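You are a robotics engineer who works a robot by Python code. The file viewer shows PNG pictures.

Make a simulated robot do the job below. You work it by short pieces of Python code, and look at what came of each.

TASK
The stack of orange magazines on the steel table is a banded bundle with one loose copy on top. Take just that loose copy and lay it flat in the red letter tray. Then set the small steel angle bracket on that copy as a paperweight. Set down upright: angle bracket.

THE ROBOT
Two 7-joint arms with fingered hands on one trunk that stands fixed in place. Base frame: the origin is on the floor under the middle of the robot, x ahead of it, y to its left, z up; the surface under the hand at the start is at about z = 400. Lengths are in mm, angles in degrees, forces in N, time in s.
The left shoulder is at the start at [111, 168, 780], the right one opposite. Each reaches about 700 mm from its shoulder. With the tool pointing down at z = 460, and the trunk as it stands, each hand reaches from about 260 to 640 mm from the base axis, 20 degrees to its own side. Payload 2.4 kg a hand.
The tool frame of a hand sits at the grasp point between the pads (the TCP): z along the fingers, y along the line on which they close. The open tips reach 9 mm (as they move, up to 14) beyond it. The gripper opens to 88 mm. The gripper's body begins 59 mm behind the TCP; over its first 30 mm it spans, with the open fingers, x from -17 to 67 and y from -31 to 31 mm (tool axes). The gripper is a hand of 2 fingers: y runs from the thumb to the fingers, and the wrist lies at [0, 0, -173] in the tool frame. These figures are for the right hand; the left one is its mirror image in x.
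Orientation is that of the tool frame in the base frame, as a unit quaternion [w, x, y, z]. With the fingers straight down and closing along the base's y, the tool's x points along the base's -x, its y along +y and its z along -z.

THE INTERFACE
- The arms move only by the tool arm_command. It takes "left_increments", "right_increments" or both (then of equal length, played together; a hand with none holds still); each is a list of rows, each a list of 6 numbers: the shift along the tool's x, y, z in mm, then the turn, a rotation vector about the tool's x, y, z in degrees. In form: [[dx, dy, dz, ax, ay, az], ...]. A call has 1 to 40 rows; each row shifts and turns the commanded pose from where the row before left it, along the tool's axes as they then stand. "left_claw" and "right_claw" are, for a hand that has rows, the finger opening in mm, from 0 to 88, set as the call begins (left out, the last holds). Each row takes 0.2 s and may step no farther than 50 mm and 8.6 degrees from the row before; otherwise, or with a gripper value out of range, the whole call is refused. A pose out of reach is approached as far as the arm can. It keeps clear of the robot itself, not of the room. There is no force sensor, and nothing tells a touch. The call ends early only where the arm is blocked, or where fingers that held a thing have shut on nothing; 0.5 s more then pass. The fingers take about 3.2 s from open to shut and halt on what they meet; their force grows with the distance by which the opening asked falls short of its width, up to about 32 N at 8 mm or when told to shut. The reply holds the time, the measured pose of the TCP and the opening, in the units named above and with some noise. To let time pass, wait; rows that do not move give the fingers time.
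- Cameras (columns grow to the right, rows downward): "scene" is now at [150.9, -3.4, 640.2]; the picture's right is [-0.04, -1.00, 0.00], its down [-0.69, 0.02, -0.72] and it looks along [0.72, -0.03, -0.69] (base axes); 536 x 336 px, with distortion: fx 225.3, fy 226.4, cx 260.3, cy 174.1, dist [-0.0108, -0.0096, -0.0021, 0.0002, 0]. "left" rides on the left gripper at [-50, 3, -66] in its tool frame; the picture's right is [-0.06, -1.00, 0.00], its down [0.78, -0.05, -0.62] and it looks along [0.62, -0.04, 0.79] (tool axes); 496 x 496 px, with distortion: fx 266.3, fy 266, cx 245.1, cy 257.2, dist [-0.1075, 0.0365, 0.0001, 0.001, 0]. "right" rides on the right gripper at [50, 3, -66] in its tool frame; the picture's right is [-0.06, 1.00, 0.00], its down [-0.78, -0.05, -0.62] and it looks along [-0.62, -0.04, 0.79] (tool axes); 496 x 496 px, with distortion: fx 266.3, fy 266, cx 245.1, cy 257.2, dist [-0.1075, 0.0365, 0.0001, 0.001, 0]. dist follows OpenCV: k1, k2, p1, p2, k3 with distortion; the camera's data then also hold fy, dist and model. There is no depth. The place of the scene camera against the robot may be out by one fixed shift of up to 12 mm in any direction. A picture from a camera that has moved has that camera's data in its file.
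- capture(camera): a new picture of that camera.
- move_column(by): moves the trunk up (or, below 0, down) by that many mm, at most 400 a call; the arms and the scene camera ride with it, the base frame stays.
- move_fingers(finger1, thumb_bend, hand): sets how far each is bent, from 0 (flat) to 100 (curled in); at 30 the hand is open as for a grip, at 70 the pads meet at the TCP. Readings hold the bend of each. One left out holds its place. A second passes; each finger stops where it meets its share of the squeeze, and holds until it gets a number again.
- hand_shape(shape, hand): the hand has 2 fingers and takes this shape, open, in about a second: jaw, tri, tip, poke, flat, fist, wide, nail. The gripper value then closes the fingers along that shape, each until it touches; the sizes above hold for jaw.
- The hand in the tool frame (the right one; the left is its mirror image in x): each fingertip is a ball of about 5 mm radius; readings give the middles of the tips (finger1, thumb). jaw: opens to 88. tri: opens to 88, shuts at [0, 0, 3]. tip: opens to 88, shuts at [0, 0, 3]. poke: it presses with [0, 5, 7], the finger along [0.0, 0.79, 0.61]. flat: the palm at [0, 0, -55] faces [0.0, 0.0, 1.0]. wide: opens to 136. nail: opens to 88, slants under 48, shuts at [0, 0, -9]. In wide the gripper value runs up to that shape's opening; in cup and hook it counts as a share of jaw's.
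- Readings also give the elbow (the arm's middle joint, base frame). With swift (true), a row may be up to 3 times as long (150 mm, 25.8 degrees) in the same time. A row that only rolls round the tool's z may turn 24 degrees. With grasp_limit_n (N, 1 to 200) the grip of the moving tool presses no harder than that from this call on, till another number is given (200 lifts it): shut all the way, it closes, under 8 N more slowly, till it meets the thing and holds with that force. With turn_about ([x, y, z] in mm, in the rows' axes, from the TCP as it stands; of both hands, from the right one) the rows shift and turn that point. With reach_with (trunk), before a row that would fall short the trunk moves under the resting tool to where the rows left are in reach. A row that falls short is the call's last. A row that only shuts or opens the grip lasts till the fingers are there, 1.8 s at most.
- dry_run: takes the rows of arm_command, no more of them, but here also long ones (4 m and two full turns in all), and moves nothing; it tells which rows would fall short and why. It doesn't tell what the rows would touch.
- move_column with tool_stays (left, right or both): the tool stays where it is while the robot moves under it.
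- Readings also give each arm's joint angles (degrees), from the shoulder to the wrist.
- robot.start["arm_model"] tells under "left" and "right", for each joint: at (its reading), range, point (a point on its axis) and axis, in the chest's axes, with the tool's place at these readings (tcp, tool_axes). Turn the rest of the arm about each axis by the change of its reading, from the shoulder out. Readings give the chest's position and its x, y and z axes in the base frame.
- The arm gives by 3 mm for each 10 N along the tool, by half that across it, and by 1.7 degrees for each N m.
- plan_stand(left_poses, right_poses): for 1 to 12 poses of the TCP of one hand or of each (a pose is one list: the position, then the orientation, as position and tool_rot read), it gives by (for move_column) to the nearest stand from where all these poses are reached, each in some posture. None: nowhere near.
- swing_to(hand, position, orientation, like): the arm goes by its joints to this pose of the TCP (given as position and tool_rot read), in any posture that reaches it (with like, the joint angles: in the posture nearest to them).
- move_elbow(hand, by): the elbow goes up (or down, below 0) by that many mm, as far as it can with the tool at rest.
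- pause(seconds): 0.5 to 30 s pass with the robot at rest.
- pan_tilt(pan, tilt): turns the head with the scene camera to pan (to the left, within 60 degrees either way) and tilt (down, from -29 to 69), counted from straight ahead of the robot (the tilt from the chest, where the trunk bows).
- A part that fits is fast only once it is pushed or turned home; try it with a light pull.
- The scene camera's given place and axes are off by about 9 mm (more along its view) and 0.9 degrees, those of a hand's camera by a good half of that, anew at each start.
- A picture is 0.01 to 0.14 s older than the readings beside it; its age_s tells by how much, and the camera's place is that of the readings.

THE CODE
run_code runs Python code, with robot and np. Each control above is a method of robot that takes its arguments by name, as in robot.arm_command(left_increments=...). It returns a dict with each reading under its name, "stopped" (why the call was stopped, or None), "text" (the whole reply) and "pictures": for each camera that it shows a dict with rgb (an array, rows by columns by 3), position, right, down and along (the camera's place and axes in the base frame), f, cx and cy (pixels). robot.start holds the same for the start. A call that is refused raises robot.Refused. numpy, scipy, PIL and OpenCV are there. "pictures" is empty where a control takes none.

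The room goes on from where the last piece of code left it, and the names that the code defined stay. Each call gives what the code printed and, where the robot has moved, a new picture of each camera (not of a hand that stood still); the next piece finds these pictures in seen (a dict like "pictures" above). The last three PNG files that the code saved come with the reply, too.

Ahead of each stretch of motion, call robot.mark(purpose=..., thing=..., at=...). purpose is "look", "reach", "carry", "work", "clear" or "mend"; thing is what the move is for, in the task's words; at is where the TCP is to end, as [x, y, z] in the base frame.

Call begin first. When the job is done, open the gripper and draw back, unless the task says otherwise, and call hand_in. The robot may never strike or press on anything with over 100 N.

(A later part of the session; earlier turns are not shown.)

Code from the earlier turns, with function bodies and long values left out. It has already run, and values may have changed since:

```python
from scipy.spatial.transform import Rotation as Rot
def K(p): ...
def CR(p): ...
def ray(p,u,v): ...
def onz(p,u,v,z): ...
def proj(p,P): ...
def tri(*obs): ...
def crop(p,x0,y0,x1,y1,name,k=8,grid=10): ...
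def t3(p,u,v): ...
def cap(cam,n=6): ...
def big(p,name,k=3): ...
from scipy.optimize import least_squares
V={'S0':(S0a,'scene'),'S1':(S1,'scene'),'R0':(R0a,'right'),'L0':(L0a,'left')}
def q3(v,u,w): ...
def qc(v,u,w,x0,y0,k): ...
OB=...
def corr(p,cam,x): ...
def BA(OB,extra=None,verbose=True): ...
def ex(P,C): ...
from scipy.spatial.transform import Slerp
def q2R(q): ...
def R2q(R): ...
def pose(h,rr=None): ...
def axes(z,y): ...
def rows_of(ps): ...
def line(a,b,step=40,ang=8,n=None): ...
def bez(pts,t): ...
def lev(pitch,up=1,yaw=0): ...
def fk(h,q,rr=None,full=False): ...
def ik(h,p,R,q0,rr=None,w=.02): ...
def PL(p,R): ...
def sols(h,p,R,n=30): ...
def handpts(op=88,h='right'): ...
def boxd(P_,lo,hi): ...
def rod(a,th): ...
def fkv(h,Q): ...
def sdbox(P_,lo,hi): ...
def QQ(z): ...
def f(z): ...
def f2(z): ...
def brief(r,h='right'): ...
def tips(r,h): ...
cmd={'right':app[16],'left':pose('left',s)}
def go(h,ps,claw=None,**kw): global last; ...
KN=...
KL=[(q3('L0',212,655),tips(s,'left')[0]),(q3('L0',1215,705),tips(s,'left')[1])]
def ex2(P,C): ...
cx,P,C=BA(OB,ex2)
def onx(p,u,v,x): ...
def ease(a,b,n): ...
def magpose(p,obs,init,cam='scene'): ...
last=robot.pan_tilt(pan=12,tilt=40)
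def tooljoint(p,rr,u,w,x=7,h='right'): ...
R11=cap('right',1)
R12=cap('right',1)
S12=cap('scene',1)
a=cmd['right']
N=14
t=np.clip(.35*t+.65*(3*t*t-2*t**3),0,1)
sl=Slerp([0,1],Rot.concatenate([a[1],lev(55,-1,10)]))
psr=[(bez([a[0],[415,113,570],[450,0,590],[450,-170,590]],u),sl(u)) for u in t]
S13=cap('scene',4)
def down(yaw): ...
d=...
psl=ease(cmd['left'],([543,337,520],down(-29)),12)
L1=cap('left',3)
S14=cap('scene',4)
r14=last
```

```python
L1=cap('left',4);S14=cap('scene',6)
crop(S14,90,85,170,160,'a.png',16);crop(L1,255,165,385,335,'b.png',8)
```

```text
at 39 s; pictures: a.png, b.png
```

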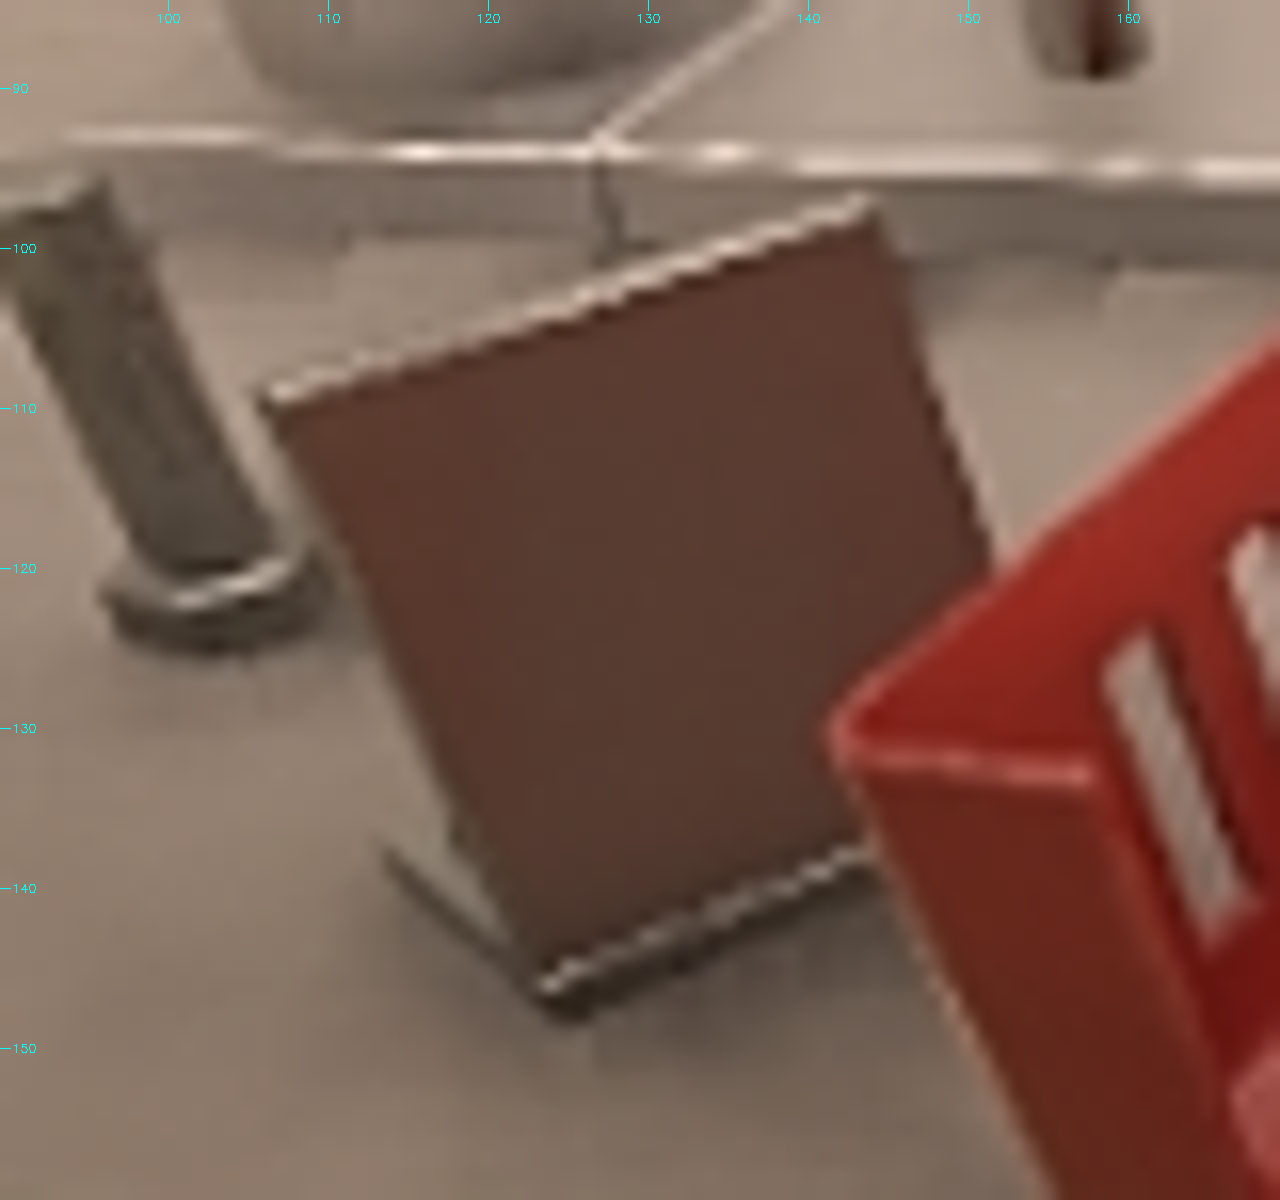

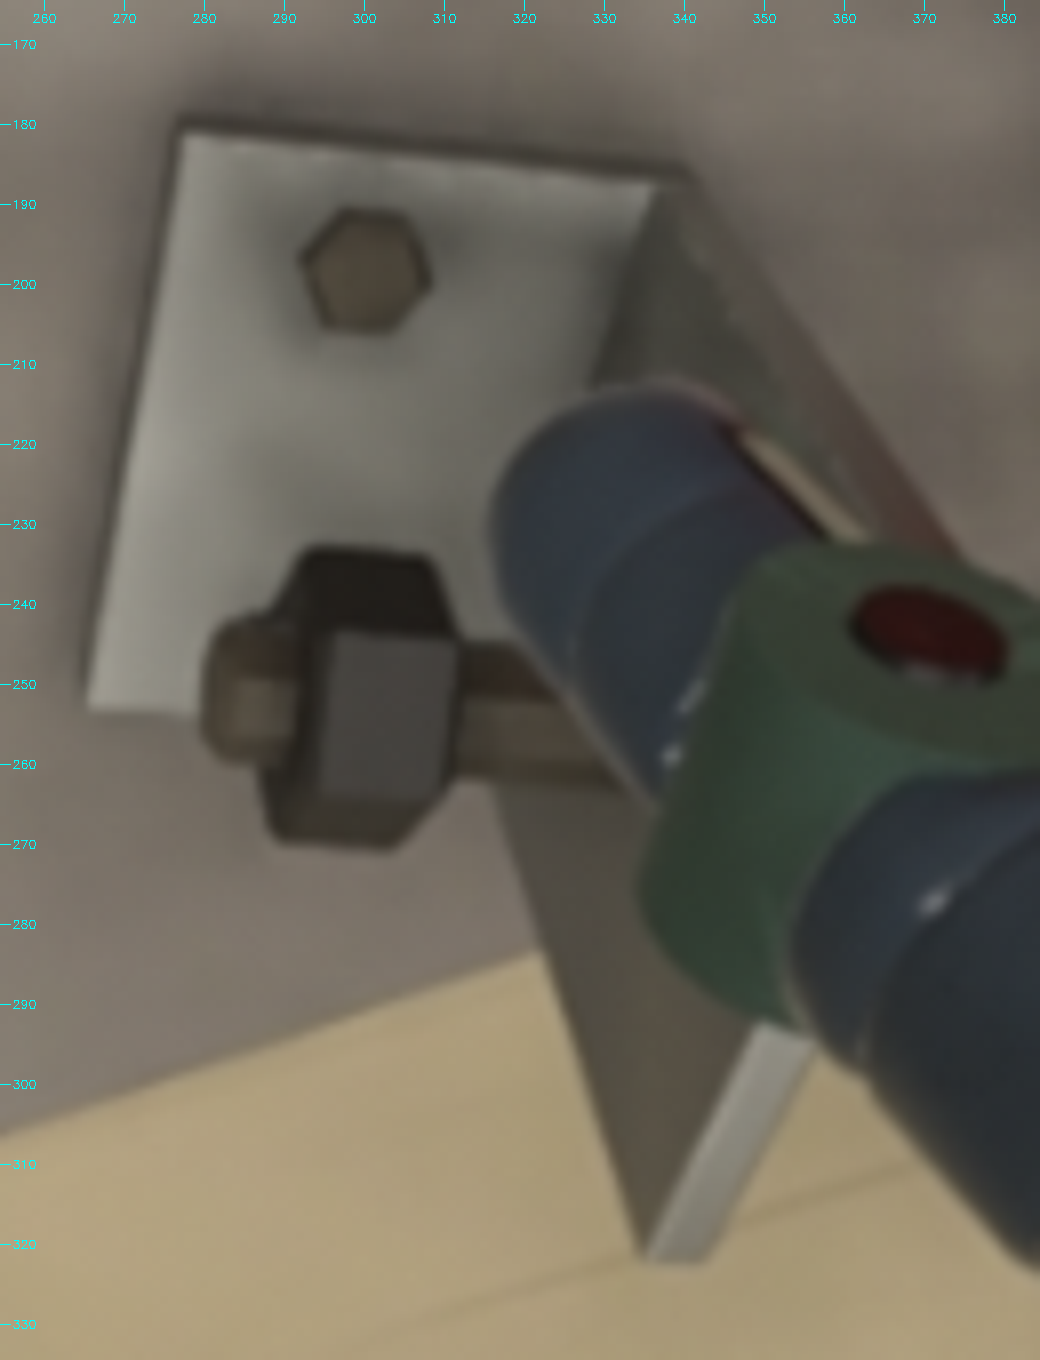

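```python
V['L1']=(L1,'left');V['S14']=(S14,'scene')
sA=lambda u,w:qc('S14',u,w,90,85,16); lA=lambda u,w:qc('L1',u,w,255,165,8)
OB['kTL']=[sA(272,408),lA(706,1263)]
OB['kFL']=[sA(384,843),lA(87,709)]
OB['bolt1']=[q3('S14',277,289),q3('L1',441,836),q3('S1',508,339)]
OB['bolt2']=[q3('S14',134,323),q3('L1',437,1035),q3('S1',393,356),q3('L0',8,226)]
OB['tNL']+=[sA(832,745),q3('L1',1380,905)][:1]
OB['plate']=[sA(598,150),q3('L1',46,326)]
KL+= [(q3('L1',432,661),tips(r14,'left')[0]),(q3('L1',1003,695),tips(r14,'left')[1])]
KN+= [(qc('S14',374,583,90,0,10),tips(r14,'left')[0]),(qc('S14',517,632,90,0,10),tips(r14,'left')[1])]
cx_old=cx.copy()
cx,P,C=BA(OB,ex2,verbose=False);print(cx.round(2))
for n in('kTL','kFL','bolt1','bolt2','tNL','plate','tabFR','brTL','brTR','scuff'): print(n,P[n].round(1),[(v,float(np.linalg.norm(proj(C[v],P[n])[0]-[u,w]).round(1))) for v,u,w in OB[n]])
for (v,u,w),X in KN[-2:]+KL: print(v,(proj(C[v],X)[0]-[u,w]).round(1))
zt=P['kTL'][2];zb=P['kFL'][2]
TR=onz(C['S14'],*sA(875,208)[1:],zt);print('TR',TR)
print('TL inner',onz(C['L1'],*lA(645,1261)[1:],zt),'edge',onz(C['L1'],*lA(815,1043)[1:],zt))
B1=onz(C['L1'],*lA(183,133)[1:],zb);B2=onz(C['L1'],*lA(657,186)[1:],zb);print(B1,B2)
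e=TR-P['kTL'];e2=B1-P['kFL'];e3=B1-B2
print(np.linalg.norm(e),np.degrees(np.arctan2(e[1],e[0])),np.linalg.norm(e2),np.degrees(np.arctan2(e2[1],e2[0])),np.linalg.norm(e3),np.degrees(np.arctan2(e3[1],e3[0]))-90)
mid=(TR+P['kTL'])/2;ee=e/np.linalg.norm(e)
for u,w in[(240,690),(520,718),(370,700)]:
    o_,d_=ray(C['L1'],*lA(u,w)[1:]);print('stud',o_+d_*((mid-o_)@ee)/(d_@ee))
print(mid)
```

```text
[ 8.14  6.51  6.57 -0.75  0.33  0.46 -0.92  2.2  -8.71 -0.12  0.58  0.26  1.59  7.16 10.47  0.07  0.19  0.28 -5.9  -0.48 -6.5 ]
kTL [426.5 318.7 475.1] [('S14', 0.4), ('L1', 0.2)]
kFL [450.5 358.6 406. ] [('S14', 0.2), ('L1', 0.1)]
bolt1 [502.8 422.7 458.6] [('S14', 0.7), ('L1', 0.2), ('S1', 0.5)]
bolt2 [442.7 473.1 458.3] [('S14', 1.1), ('L1', 1.3), ('S1', 0.3), ('L0', 0.6)]
tNL [390.9 237.4 466.3] [('S0', 0.8), ('L0', 1.8), ('S1', 0.5), ('S14', 0.4)]
plate [616.1 439.  425.8] [('S14', 3.0), ('L1', 0.1)]
tabFR [1402.1 -240.7  406.6] [('S0', 0.8), ('R0', 0.1), ('S1', 1.5), ('S2', 0.9)]
brTL [529.2 357.7 471.4] [('S0', 0.1), ('S1', 0.2)]
brTR [583.9 326.7 471.4] [('S0', 0.4), ('S1', 0.5)]
scuff [525.9  10.5 409.5] [('S0', 0.7), ('S1', 0.6), ('R0', 1.3)]
S14 [-1.4  0.4]
S14 [-2.5  0.3]
L0 [ 5.7 -3. ]
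L0 [-1.7 -5.4]
L1 [1.7 5.7]
L1 [-3.4  8.1]
TR [482.06315262 288.29370607 475.07516397]
TL inner [429.28405807 323.15860603 475.07516397] edge [448.90790984 305.76210539 475.07516397]
[504.98810268 326.80804916 406.00882068] [482.69249036 290.06770414 406.00882068]
63.336581779412896 -28.7341183596574 63.0584294773528 -30.306751522005356 42.97612455113597 -31.25116674736325
stud [473.24137282 338.07641447 442.15997695]
stud [462.09606934 317.74784857 444.24296733]
stud [468.04467811 328.59786137 442.71082224]
[454.29449362 303.5181018  475.07516397]
at 39 s; pictures: none, as the robot has not moved
```

```python
robot.mark(purpose='reach',thing='angle bracket',at=[455,305.5,464])
ps=ease(cmd['left'],([455.5,306,497],down(-30)),7)
d=robot.dry_run(left_increments=rows_of([cmd['left']]+ps+[([455,306,463],down(-30))]));print(d['text'])
go('left',ps,claw=30)
L2=cap('left',3);S15=cap('scene',4);r15=last
big(L2,'b.png',3);crop(S15,70,40,180,160,'c.png',10)
```

```text
every row is in reach
left fingertips at the last pose, as now bent (base frame): [[468.0, 329.0, 461.0], [441.0, 282.0, 461.0]]
None [453.9 306.  498.7] z [ 0.002  0.001 -1.   ] y [0.499 0.867 0.002] w 29.2 [56.0, 57.0] [[-0.2, 19.6, 3.7], [0.1, -20.6, 2.9]] [78.3, 66.9, -69.6, 98.2, -104.2, 81.1, -89.7] [224.7, 405.6, 717.9] [97.0, 0.8, 786.4]
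err [-1.6  0.   1.7] [ 0.1 -0.1  0.1]
at 40 s; pictures: scene, left, b.png, c.png
```

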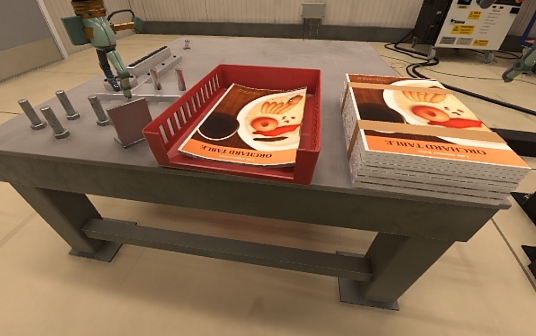

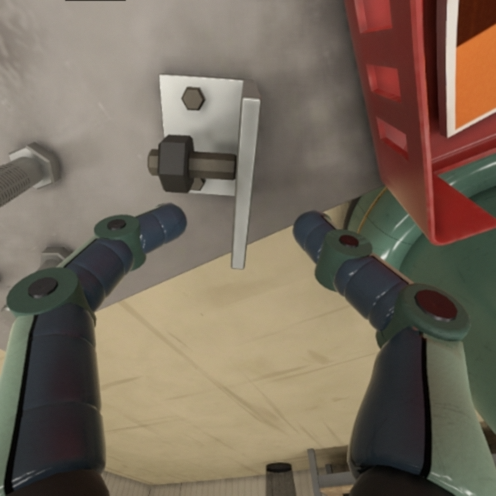

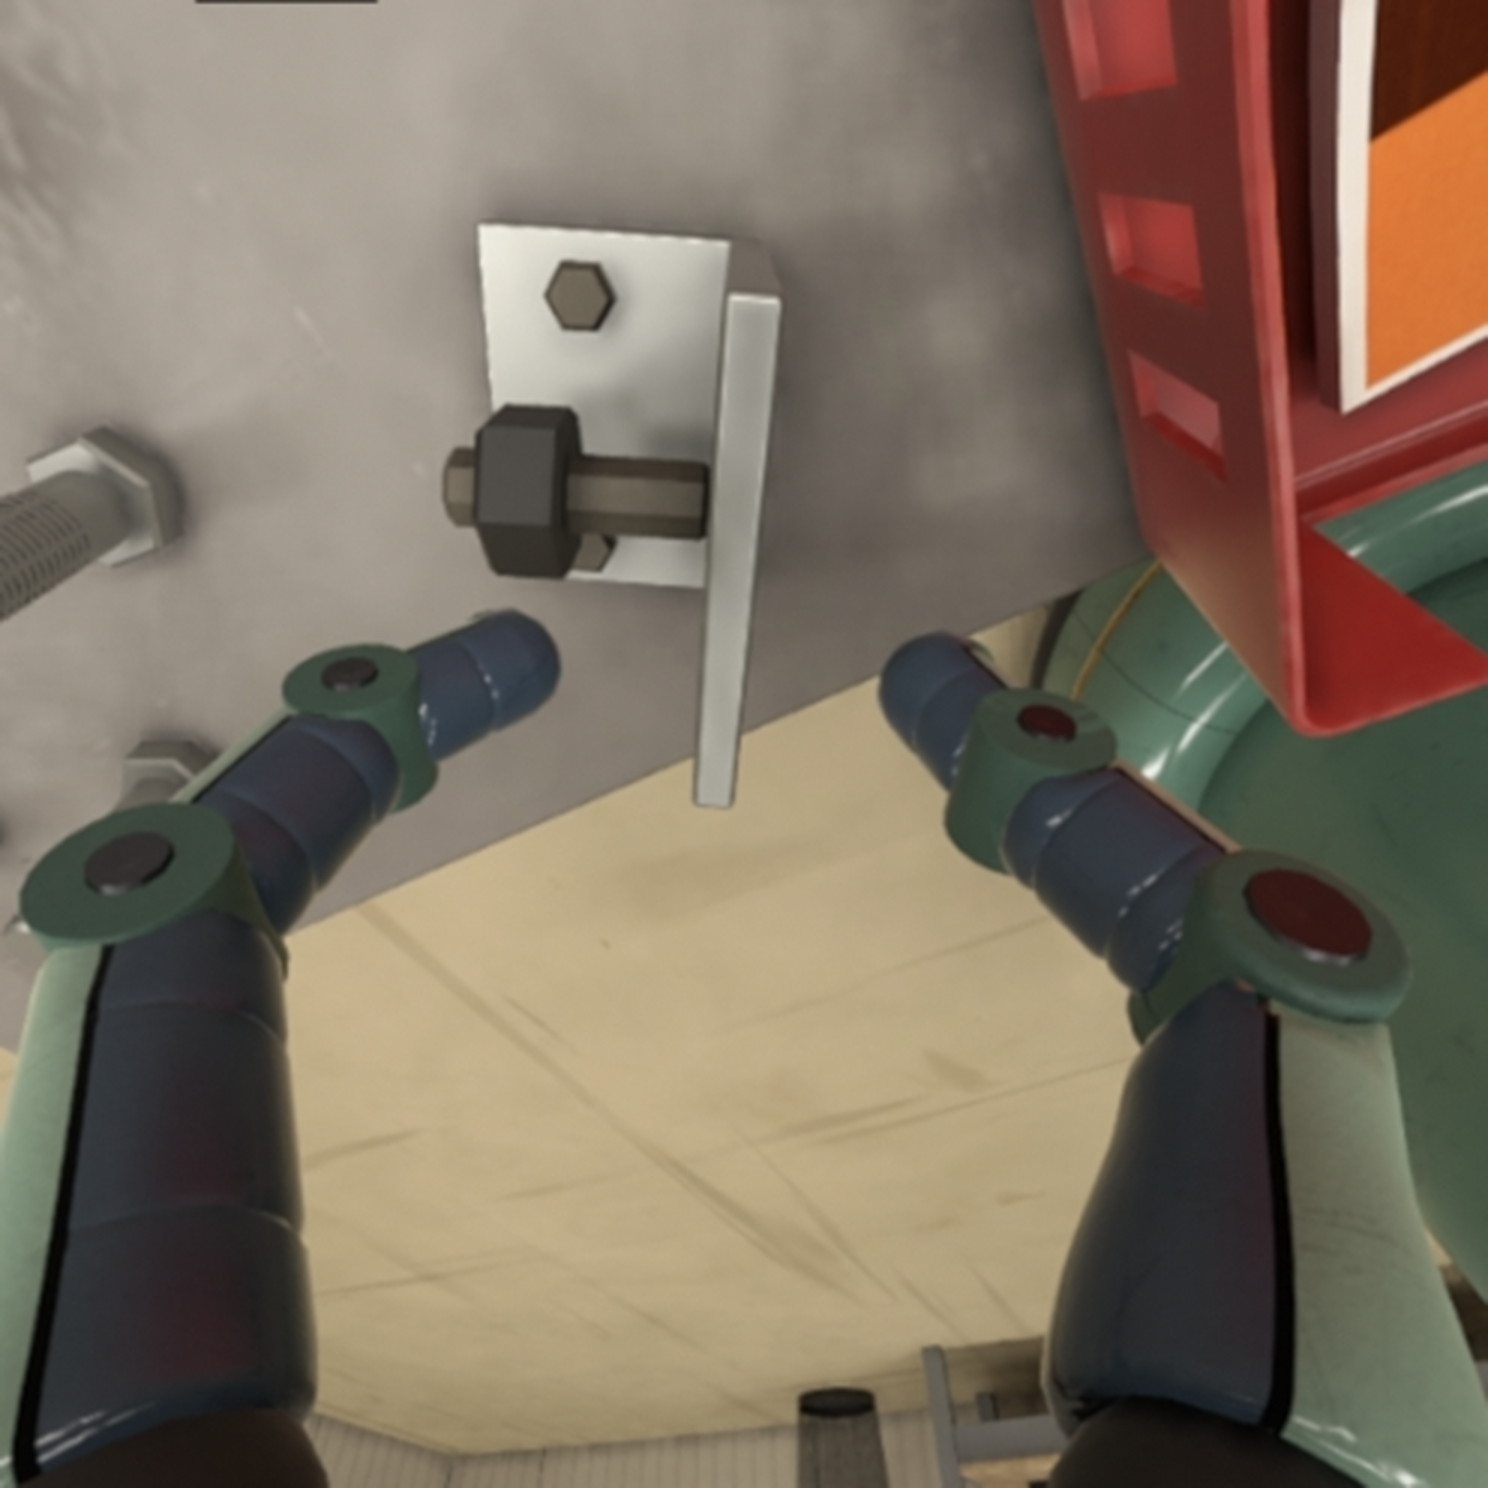

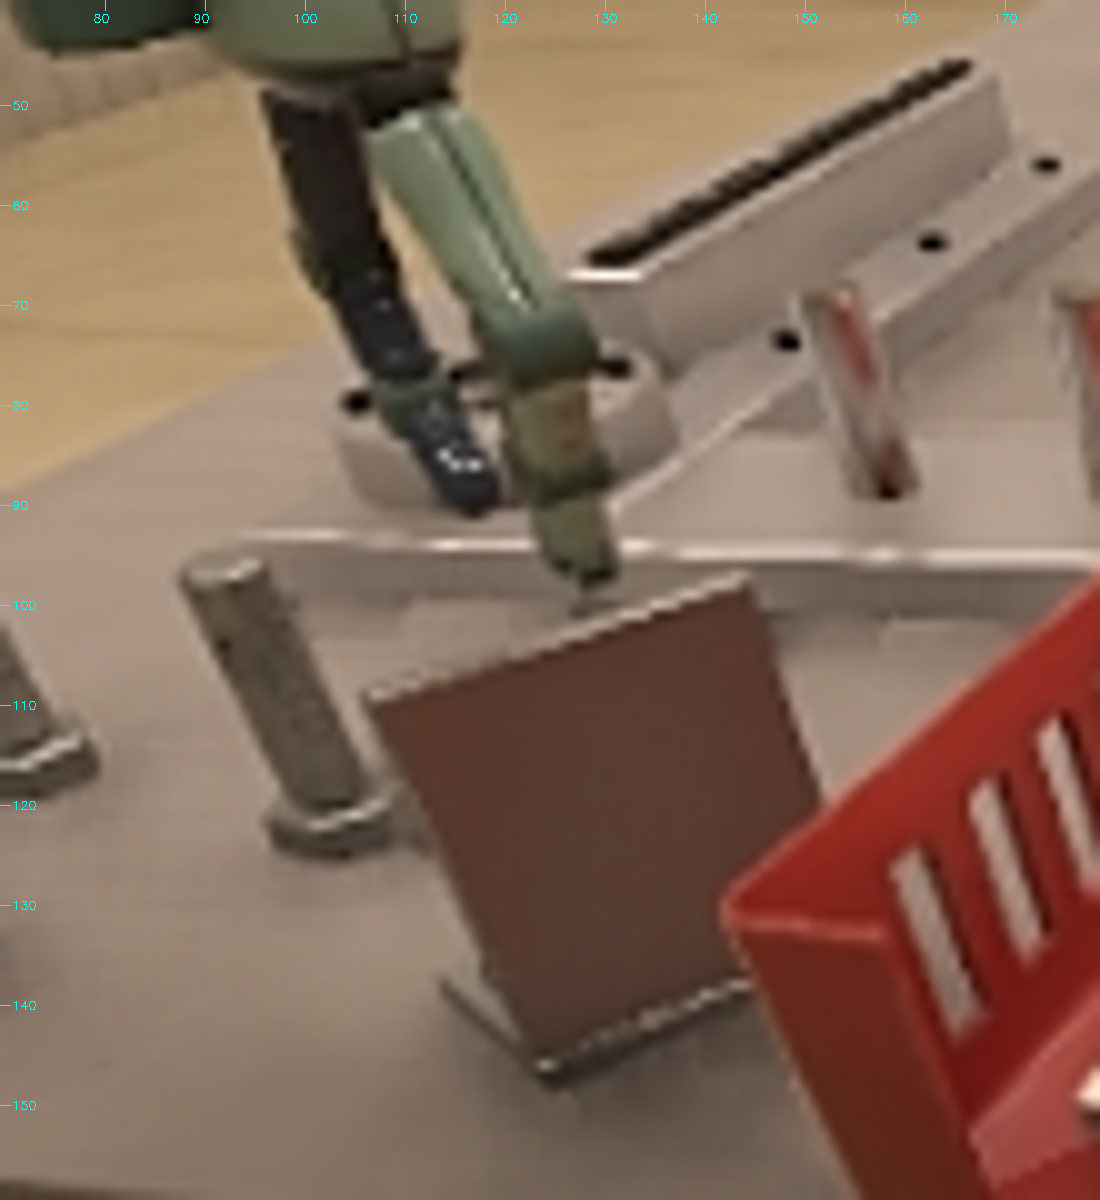

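```python
c1,c2=C['L1'],corr(L2,'left',cx)
def tt(a,b): return tri((c1,*lA(*a)[1:]),t3(c2,*b))
TLm=tt((675,1262),(713,806));print('TL',TLm,'B1',tt((183,133),(479,224)),'stud end',tt((203,690),(446,486)),'nut',tt((370,700),(527,490)))
TRm=onz(*t3(c2,755,296),TLm[0][2]);mid=(TLm[0]+TRm)/2;print(TRm,mid)
c=corr(S15,'scene',cx);print((proj(c,tips(r15,'left'))-[70,40]+.5)*10)
assert np.linalg.norm(mid-[455.4,305.5,475])<5
GB=(np.array([mid[0]+.8,mid[1]+.3,462.5]),down(-30))
go('left',ease(cmd['left'],GB,5),claw=22)
La=cap('left',1);big(La,'a.png',2)
go('left',[GB],claw=0,grasp_limit_n=28)
L3=cap('left',2);S16=cap('scene',3);r16=last
big(L3,'b.png',2);crop(S16,70,40,180,160,'c.png',8)
```

```text
TL (array([425.9, 321.7, 474.5]), [np.float64(1.0), np.float64(1.0)]) B1 (array([503.9, 327.5, 404. ]), [np.float64(0.6), np.float64(0.6)]) stud end (array([475.3, 341.3, 443.9]), [np.float64(0.8), np.float64(0.8)]) nut (array([469.8, 329.5, 446.2]), [np.float64(1.4), np.float64(1.4)])
[480.05867975 289.80373948 474.5       ] [452.97933988 305.75186974 474.5       ]
[[459.06773512 491.42167969]
 [562.57347372 549.31817204]]
None [453.9 306.6 463.7] z [ 0.  0. -1.] y [0.499 0.867 0.   ] w 21.4 [60.0, 60.0] [[0.1, 16.0, 3.8], [-0.1, -16.1, 3.0]] [74.8, 64.8, -71.0, 94.8, -106.6, 76.5, -90.4] [226.0, 404.5, 701.9] [97.1, 0.8, 786.4]
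err [0.1 0.5 1.2] [0.  0.  0.1]
None [454.1 306.7 463.6] z [ 0.002  0.001 -1.   ] y [0.499 0.867 0.002] w 2.5 [70.0, 69.0] [[0.7, 5.6, 3.2], [0.8, -3.9, 1.7]] [74.8, 64.8, -71.0, 94.9, -106.6, 76.4, -90.3] [226.0, 404.5, 701.9] [97.2, 0.9, 786.3]
err [0.3 0.6 1.1] [ 0.1 -0.1  0.1]
at 43 s; pictures: scene, left, a.png, b.png, c.png
```

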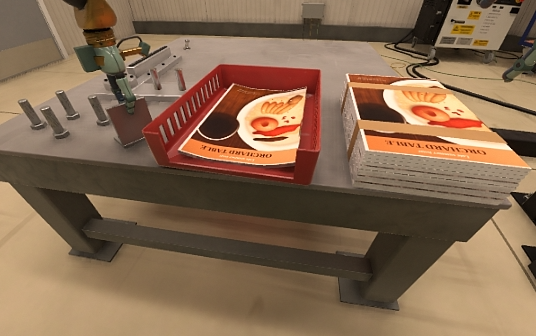

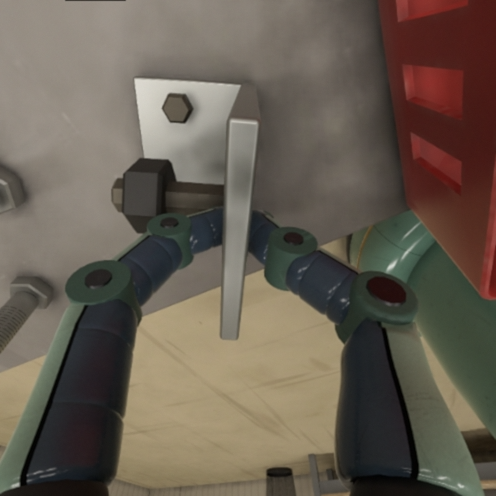

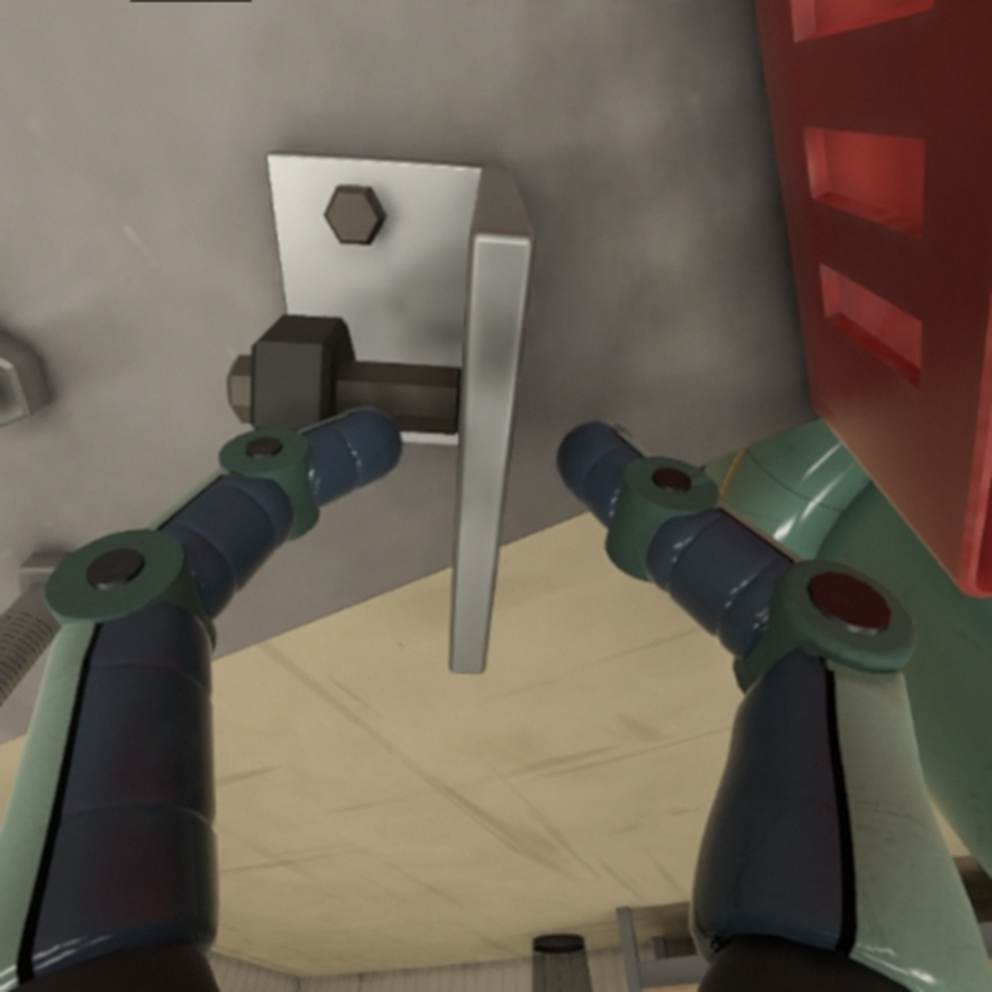

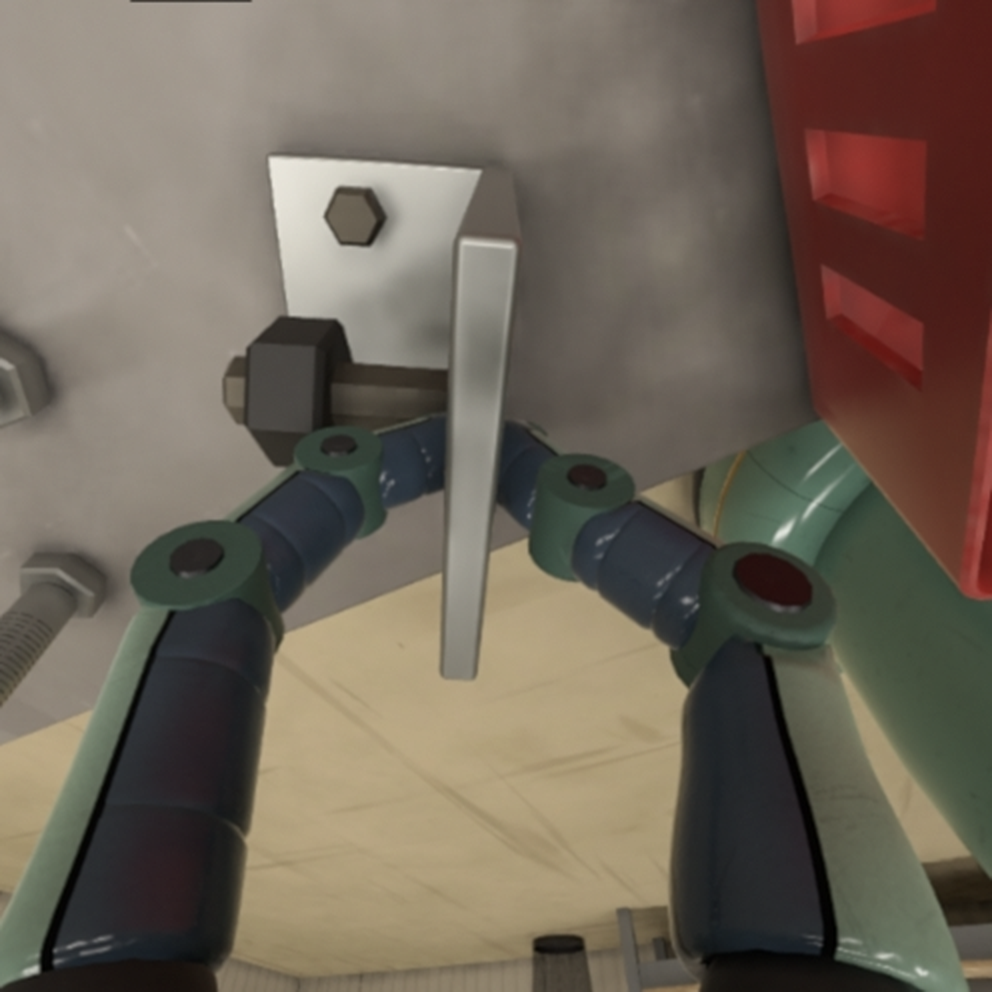

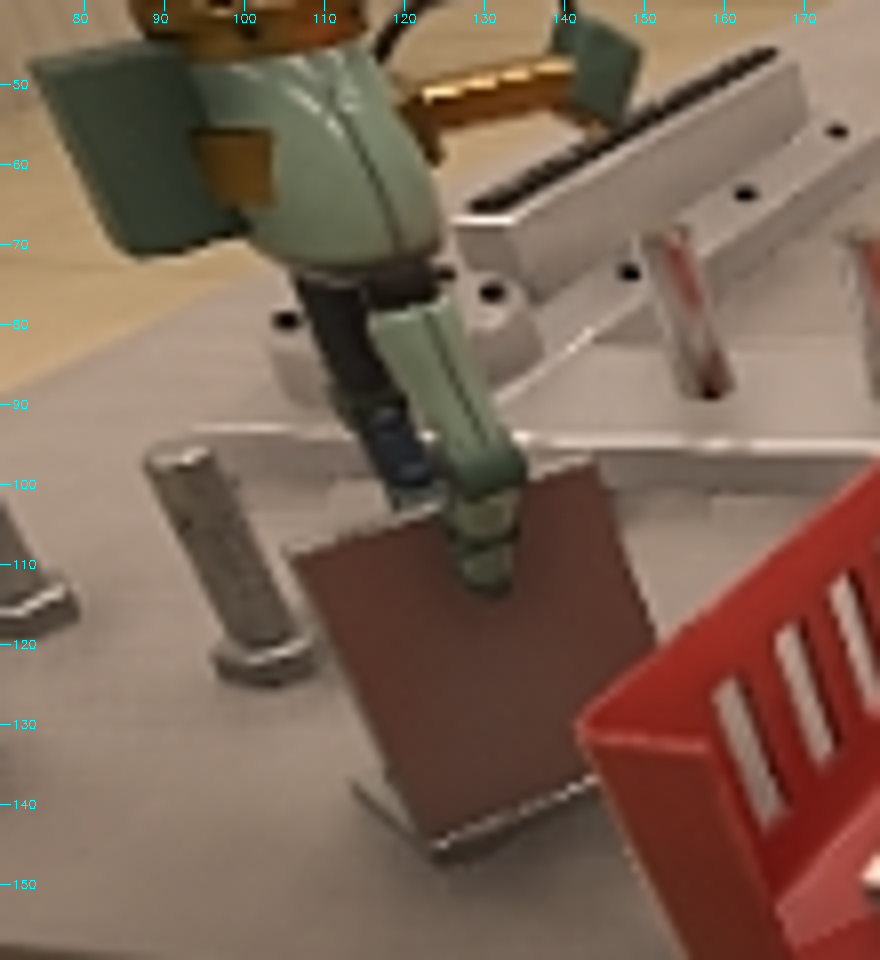

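```python
robot.mark(purpose='carry',thing='angle bracket',at=[566,93,471])
up=(GB[0]+[4,-6,85],down(-29))
print(robot.dry_run(left_increments=rows_of([cmd['left'],up,([520,190,560],down(-15)),([566,93,520],down(0)),([566,93,470],down(0)),([530,150,600],down(0))]))['text'])
go('left',ease(cmd['left'],up,8))
L4=cap('left',2);S17=cap('scene',3);r17=last
big(L4,'b.png',2);big(S17,'c.png')
```

```text
every row is in reach
left fingertips at the last pose, as now bent (base frame): [[529.0, 156.0, 598.0], [529.0, 146.0, 599.0]]
None [458.2 298.7 550. ] z [ 0.001 -0.002 -1.   ] y [ 0.482  0.876 -0.001] w 2.5 [69.0, 69.0] [[0.7, 6.9, 4.0], [-0.1, -2.5, 0.1]] [83.2, 67.4, -65.7, 101.5, -100.8, 89.6, -87.0] [226.6, 409.5, 732.1] [97.3, 0.9, 786.3]
err [ 0.4 -1.4  2.5] [-0.1 -0.1  0.2]
at 45 s; pictures: scene, left, b.png, c.png
```

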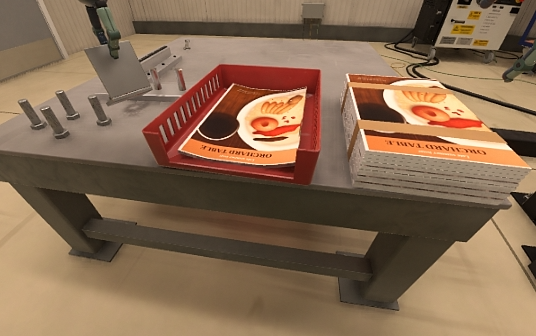

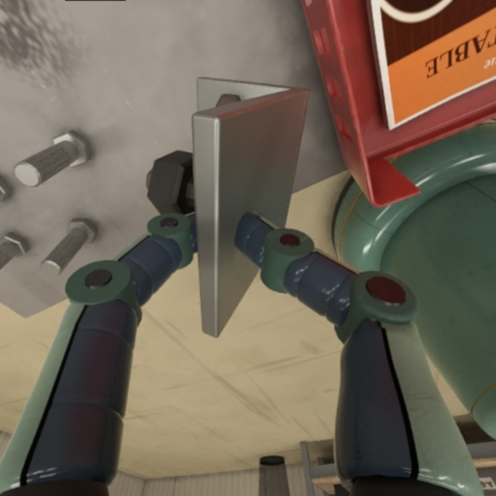

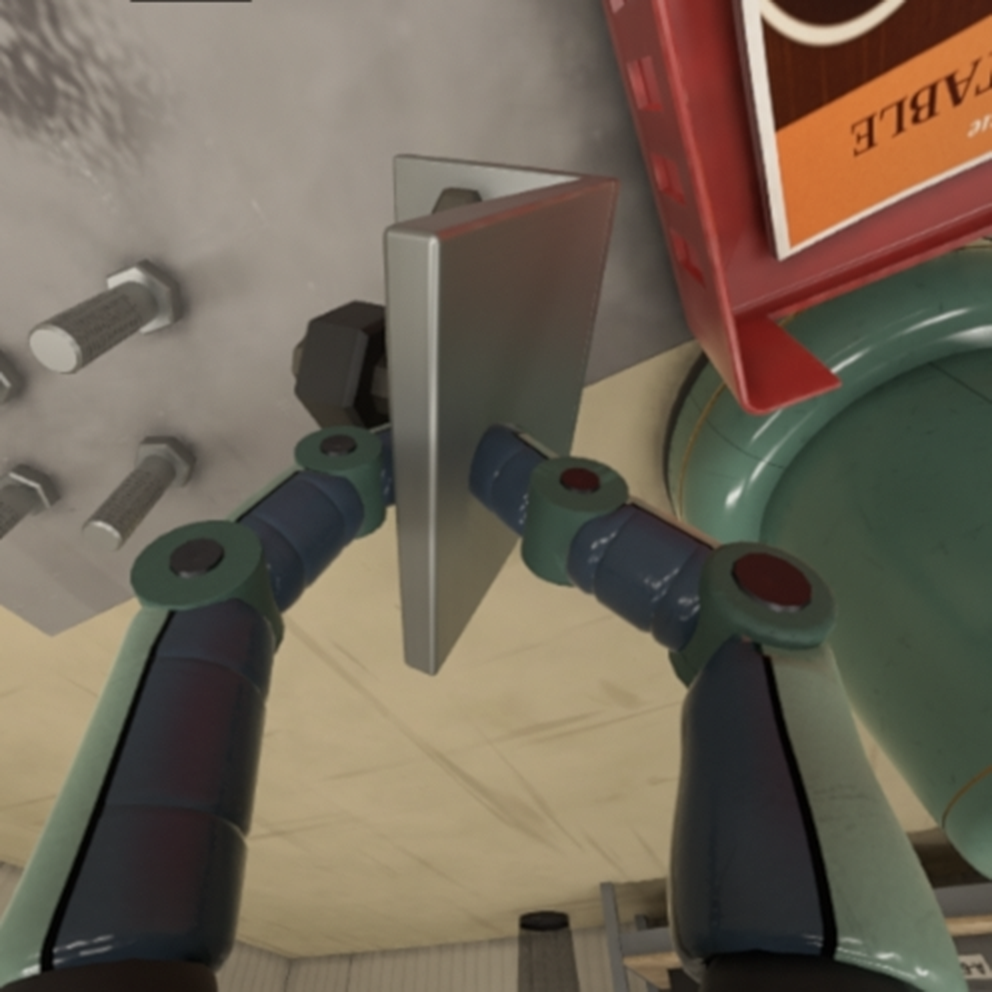

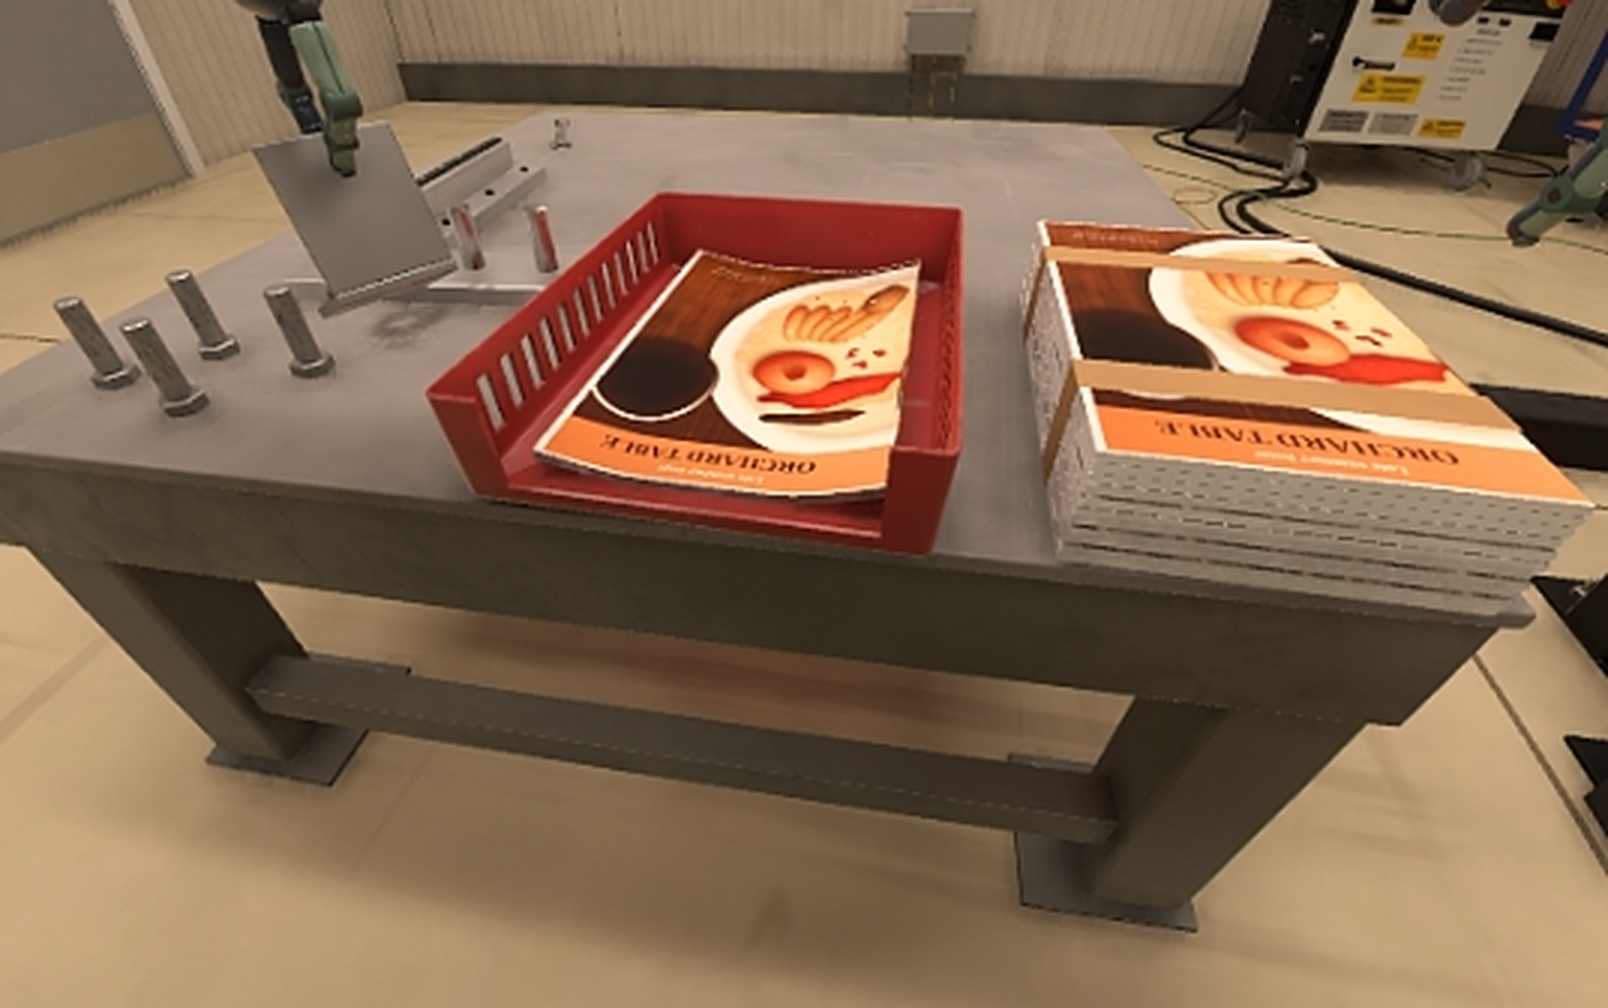

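```python
def t2(p,u,v): return (p,(u+.5)/2-.5,(v+.5)/2-.5)
ca=corr(La,'left',cx)
BP={'toeN':onz(*t2(ca,268,154),405),'inN':onz(*t2(ca,483,167),405),'topNi':onz(*t2(ca,472,234),474.5),'topNo':onz(*t2(ca,533,237),474.5),'topFi':onz(*t2(ca,449,672),474.5),'topFo':onz(*t2(ca,486,673),474.5),'heelN':onz(*t2(ca,512,170),405)}
pg_,Rg=pose('left',r16)
BL={k:Rg.inv().apply(v-pg_) for k,v in BP.items()};print({k:v.round(1).tolist() for k,v in BL.items()})
def brpose(p,rr,obs):
    c=corr(p,'left',cx);pt,Rt=pose('left',rr)
    def W(z,X): return pt+Rt.apply(z[:3]+Rot.from_rotvec(np.radians(z[3:])).apply(X))
    def f(z): return np.concatenate([proj(c,W(z,BL[k]))[0]-t2(0,u,v)[1:] for k,(u,v) in obs.items()])
    o=least_squares(f,np.zeros(6));print('in tool',o.x.round(1),np.abs(o.fun).max().round(1))
    vt=BL['toeN'][1];vh=BL['heelN'][1];xn=BL['topNo'][0];xf=BL['topFo'][0];zb=BL['toeN'][2]+3
    for nm,X in(('toeN',[xn,vt,zb]),('toeF',[xf,vt,zb]),('heelN',[xn,vh,zb]),('heelF',[xf,vh,zb])): print(nm,W(o.x,X).round(1),(W(o.x,X)-pt).round(1))
    return o.x
b=brpose(L4,r17,{'toeN':(395,156),'inN':(580,178),'topNi':(384,229),'topNo':(438,236),'topFi':(405,666),'topFo':(436,676),'heelN':(616,181)})
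print(b[:3]+Rot.from_rotvec(np.radians(b[3:])).apply([0,BL['toeN'][1],BL['toeN'][2]+3]))
m=magpose(S17,{'mNL':(531,449),'mFL':(697,250),'mFR':(920,259),'donut':(794,371),'bandL':(566,415)},[415,112,410])
```

```text
{'toeN': [-31.5, 42.0, 58.7], 'inN': [-31.0, 0.7, 58.6], 'topNi': [-30.5, 1.4, -10.9], 'topNo': [-30.5, -3.8, -10.9], 'topFi': [30.6, 2.5, -10.9], 'topFo': [30.5, -3.2, -11.0], 'heelN': [-30.8, -4.9, 58.6]}
in tool [ 1.6  4.3 -0.9 22.4  0.1 -0.4] 2.4
toeN [493.  302.1 477.7] [ 34.8   3.4 -72.3]
toeF [439.3 331.1 477.8] [-18.9  32.4 -72.2]
heelN [472.3 263.9 495.7] [ 14.1 -34.8 -54.3]
heelF [418.6 293.  495.7] [-39.6  -5.7 -54.3]
[ 1.88922695 19.62457835 72.22604757]
near-edge mid [413.3 109.7 411.7] rot [-0.4  0.3  0.3] res 0.8 {'mNL': [413.0, 206.0, 425.0], 'mNR': [414.0, 14.0, 430.0], 'mFL': [724.0, 207.0, 423.0], 'mFR': [722.0, 16.0, 428.0]}
at 45 s; pictures: none, as the robot has not moved
```

```python
a=cmd['left'];N=18;t=np.arange(1,N+1)/N;t=np.clip(.1*t+.9*(3*t*t-2*t**3),0,1)
ps=[(bez([a[0],[468,275,590],[568,117,600],[568,117.5,492]],u),down(-29*(1-u))) for u in t]
print([p.round().tolist() for p,_ in ps])
d=robot.dry_run(left_increments=rows_of([a]+ps));assert d['text'].startswith('every'),d['text']
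go('left',ps)
L5=cap('left',2);S18=cap('scene',3);r18=last
big(L5,'b.png',2);crop(S18,170,40,330,180,'c.png',8)
```

```text
[[458.0, 299.0, 549.0], [460.0, 296.0, 553.0], [462.0, 291.0, 557.0], [466.0, 283.0, 563.0], [473.0, 272.0, 568.0], [482.0, 257.0, 573.0], [492.0, 240.0, 576.0], [504.0, 220.0, 578.0], [517.0, 199.0, 576.0], [529.0, 179.0, 572.0], [541.0, 161.0, 565.0], [550.0, 145.0, 555.0], [558.0, 134.0, 543.0], [563.0, 125.0, 530.0], [566.0, 121.0, 517.0], [567.0, 118.0, 505.0], [568.0, 118.0, 496.0], [568.0, 118.0, 492.0]]
None [566.8 115.9 493.2] z [-0.004  0.    -1.   ] y [ 0.004  1.    -0.   ] w 1.9 [69.0, 69.0] [[0.6, 6.0, 3.7], [-0.2, -3.6, 1.8]] [89.4, 23.4, -73.2, 64.4, -111.6, 87.8, -51.8] [352.8, 251.2, 689.5] [96.5, -0.6, 785.1]
err [-1.2 -1.6  1.2] [ 0.   0.2 -0.2]
at 49 s; pictures: scene, left, b.png, c.png
```

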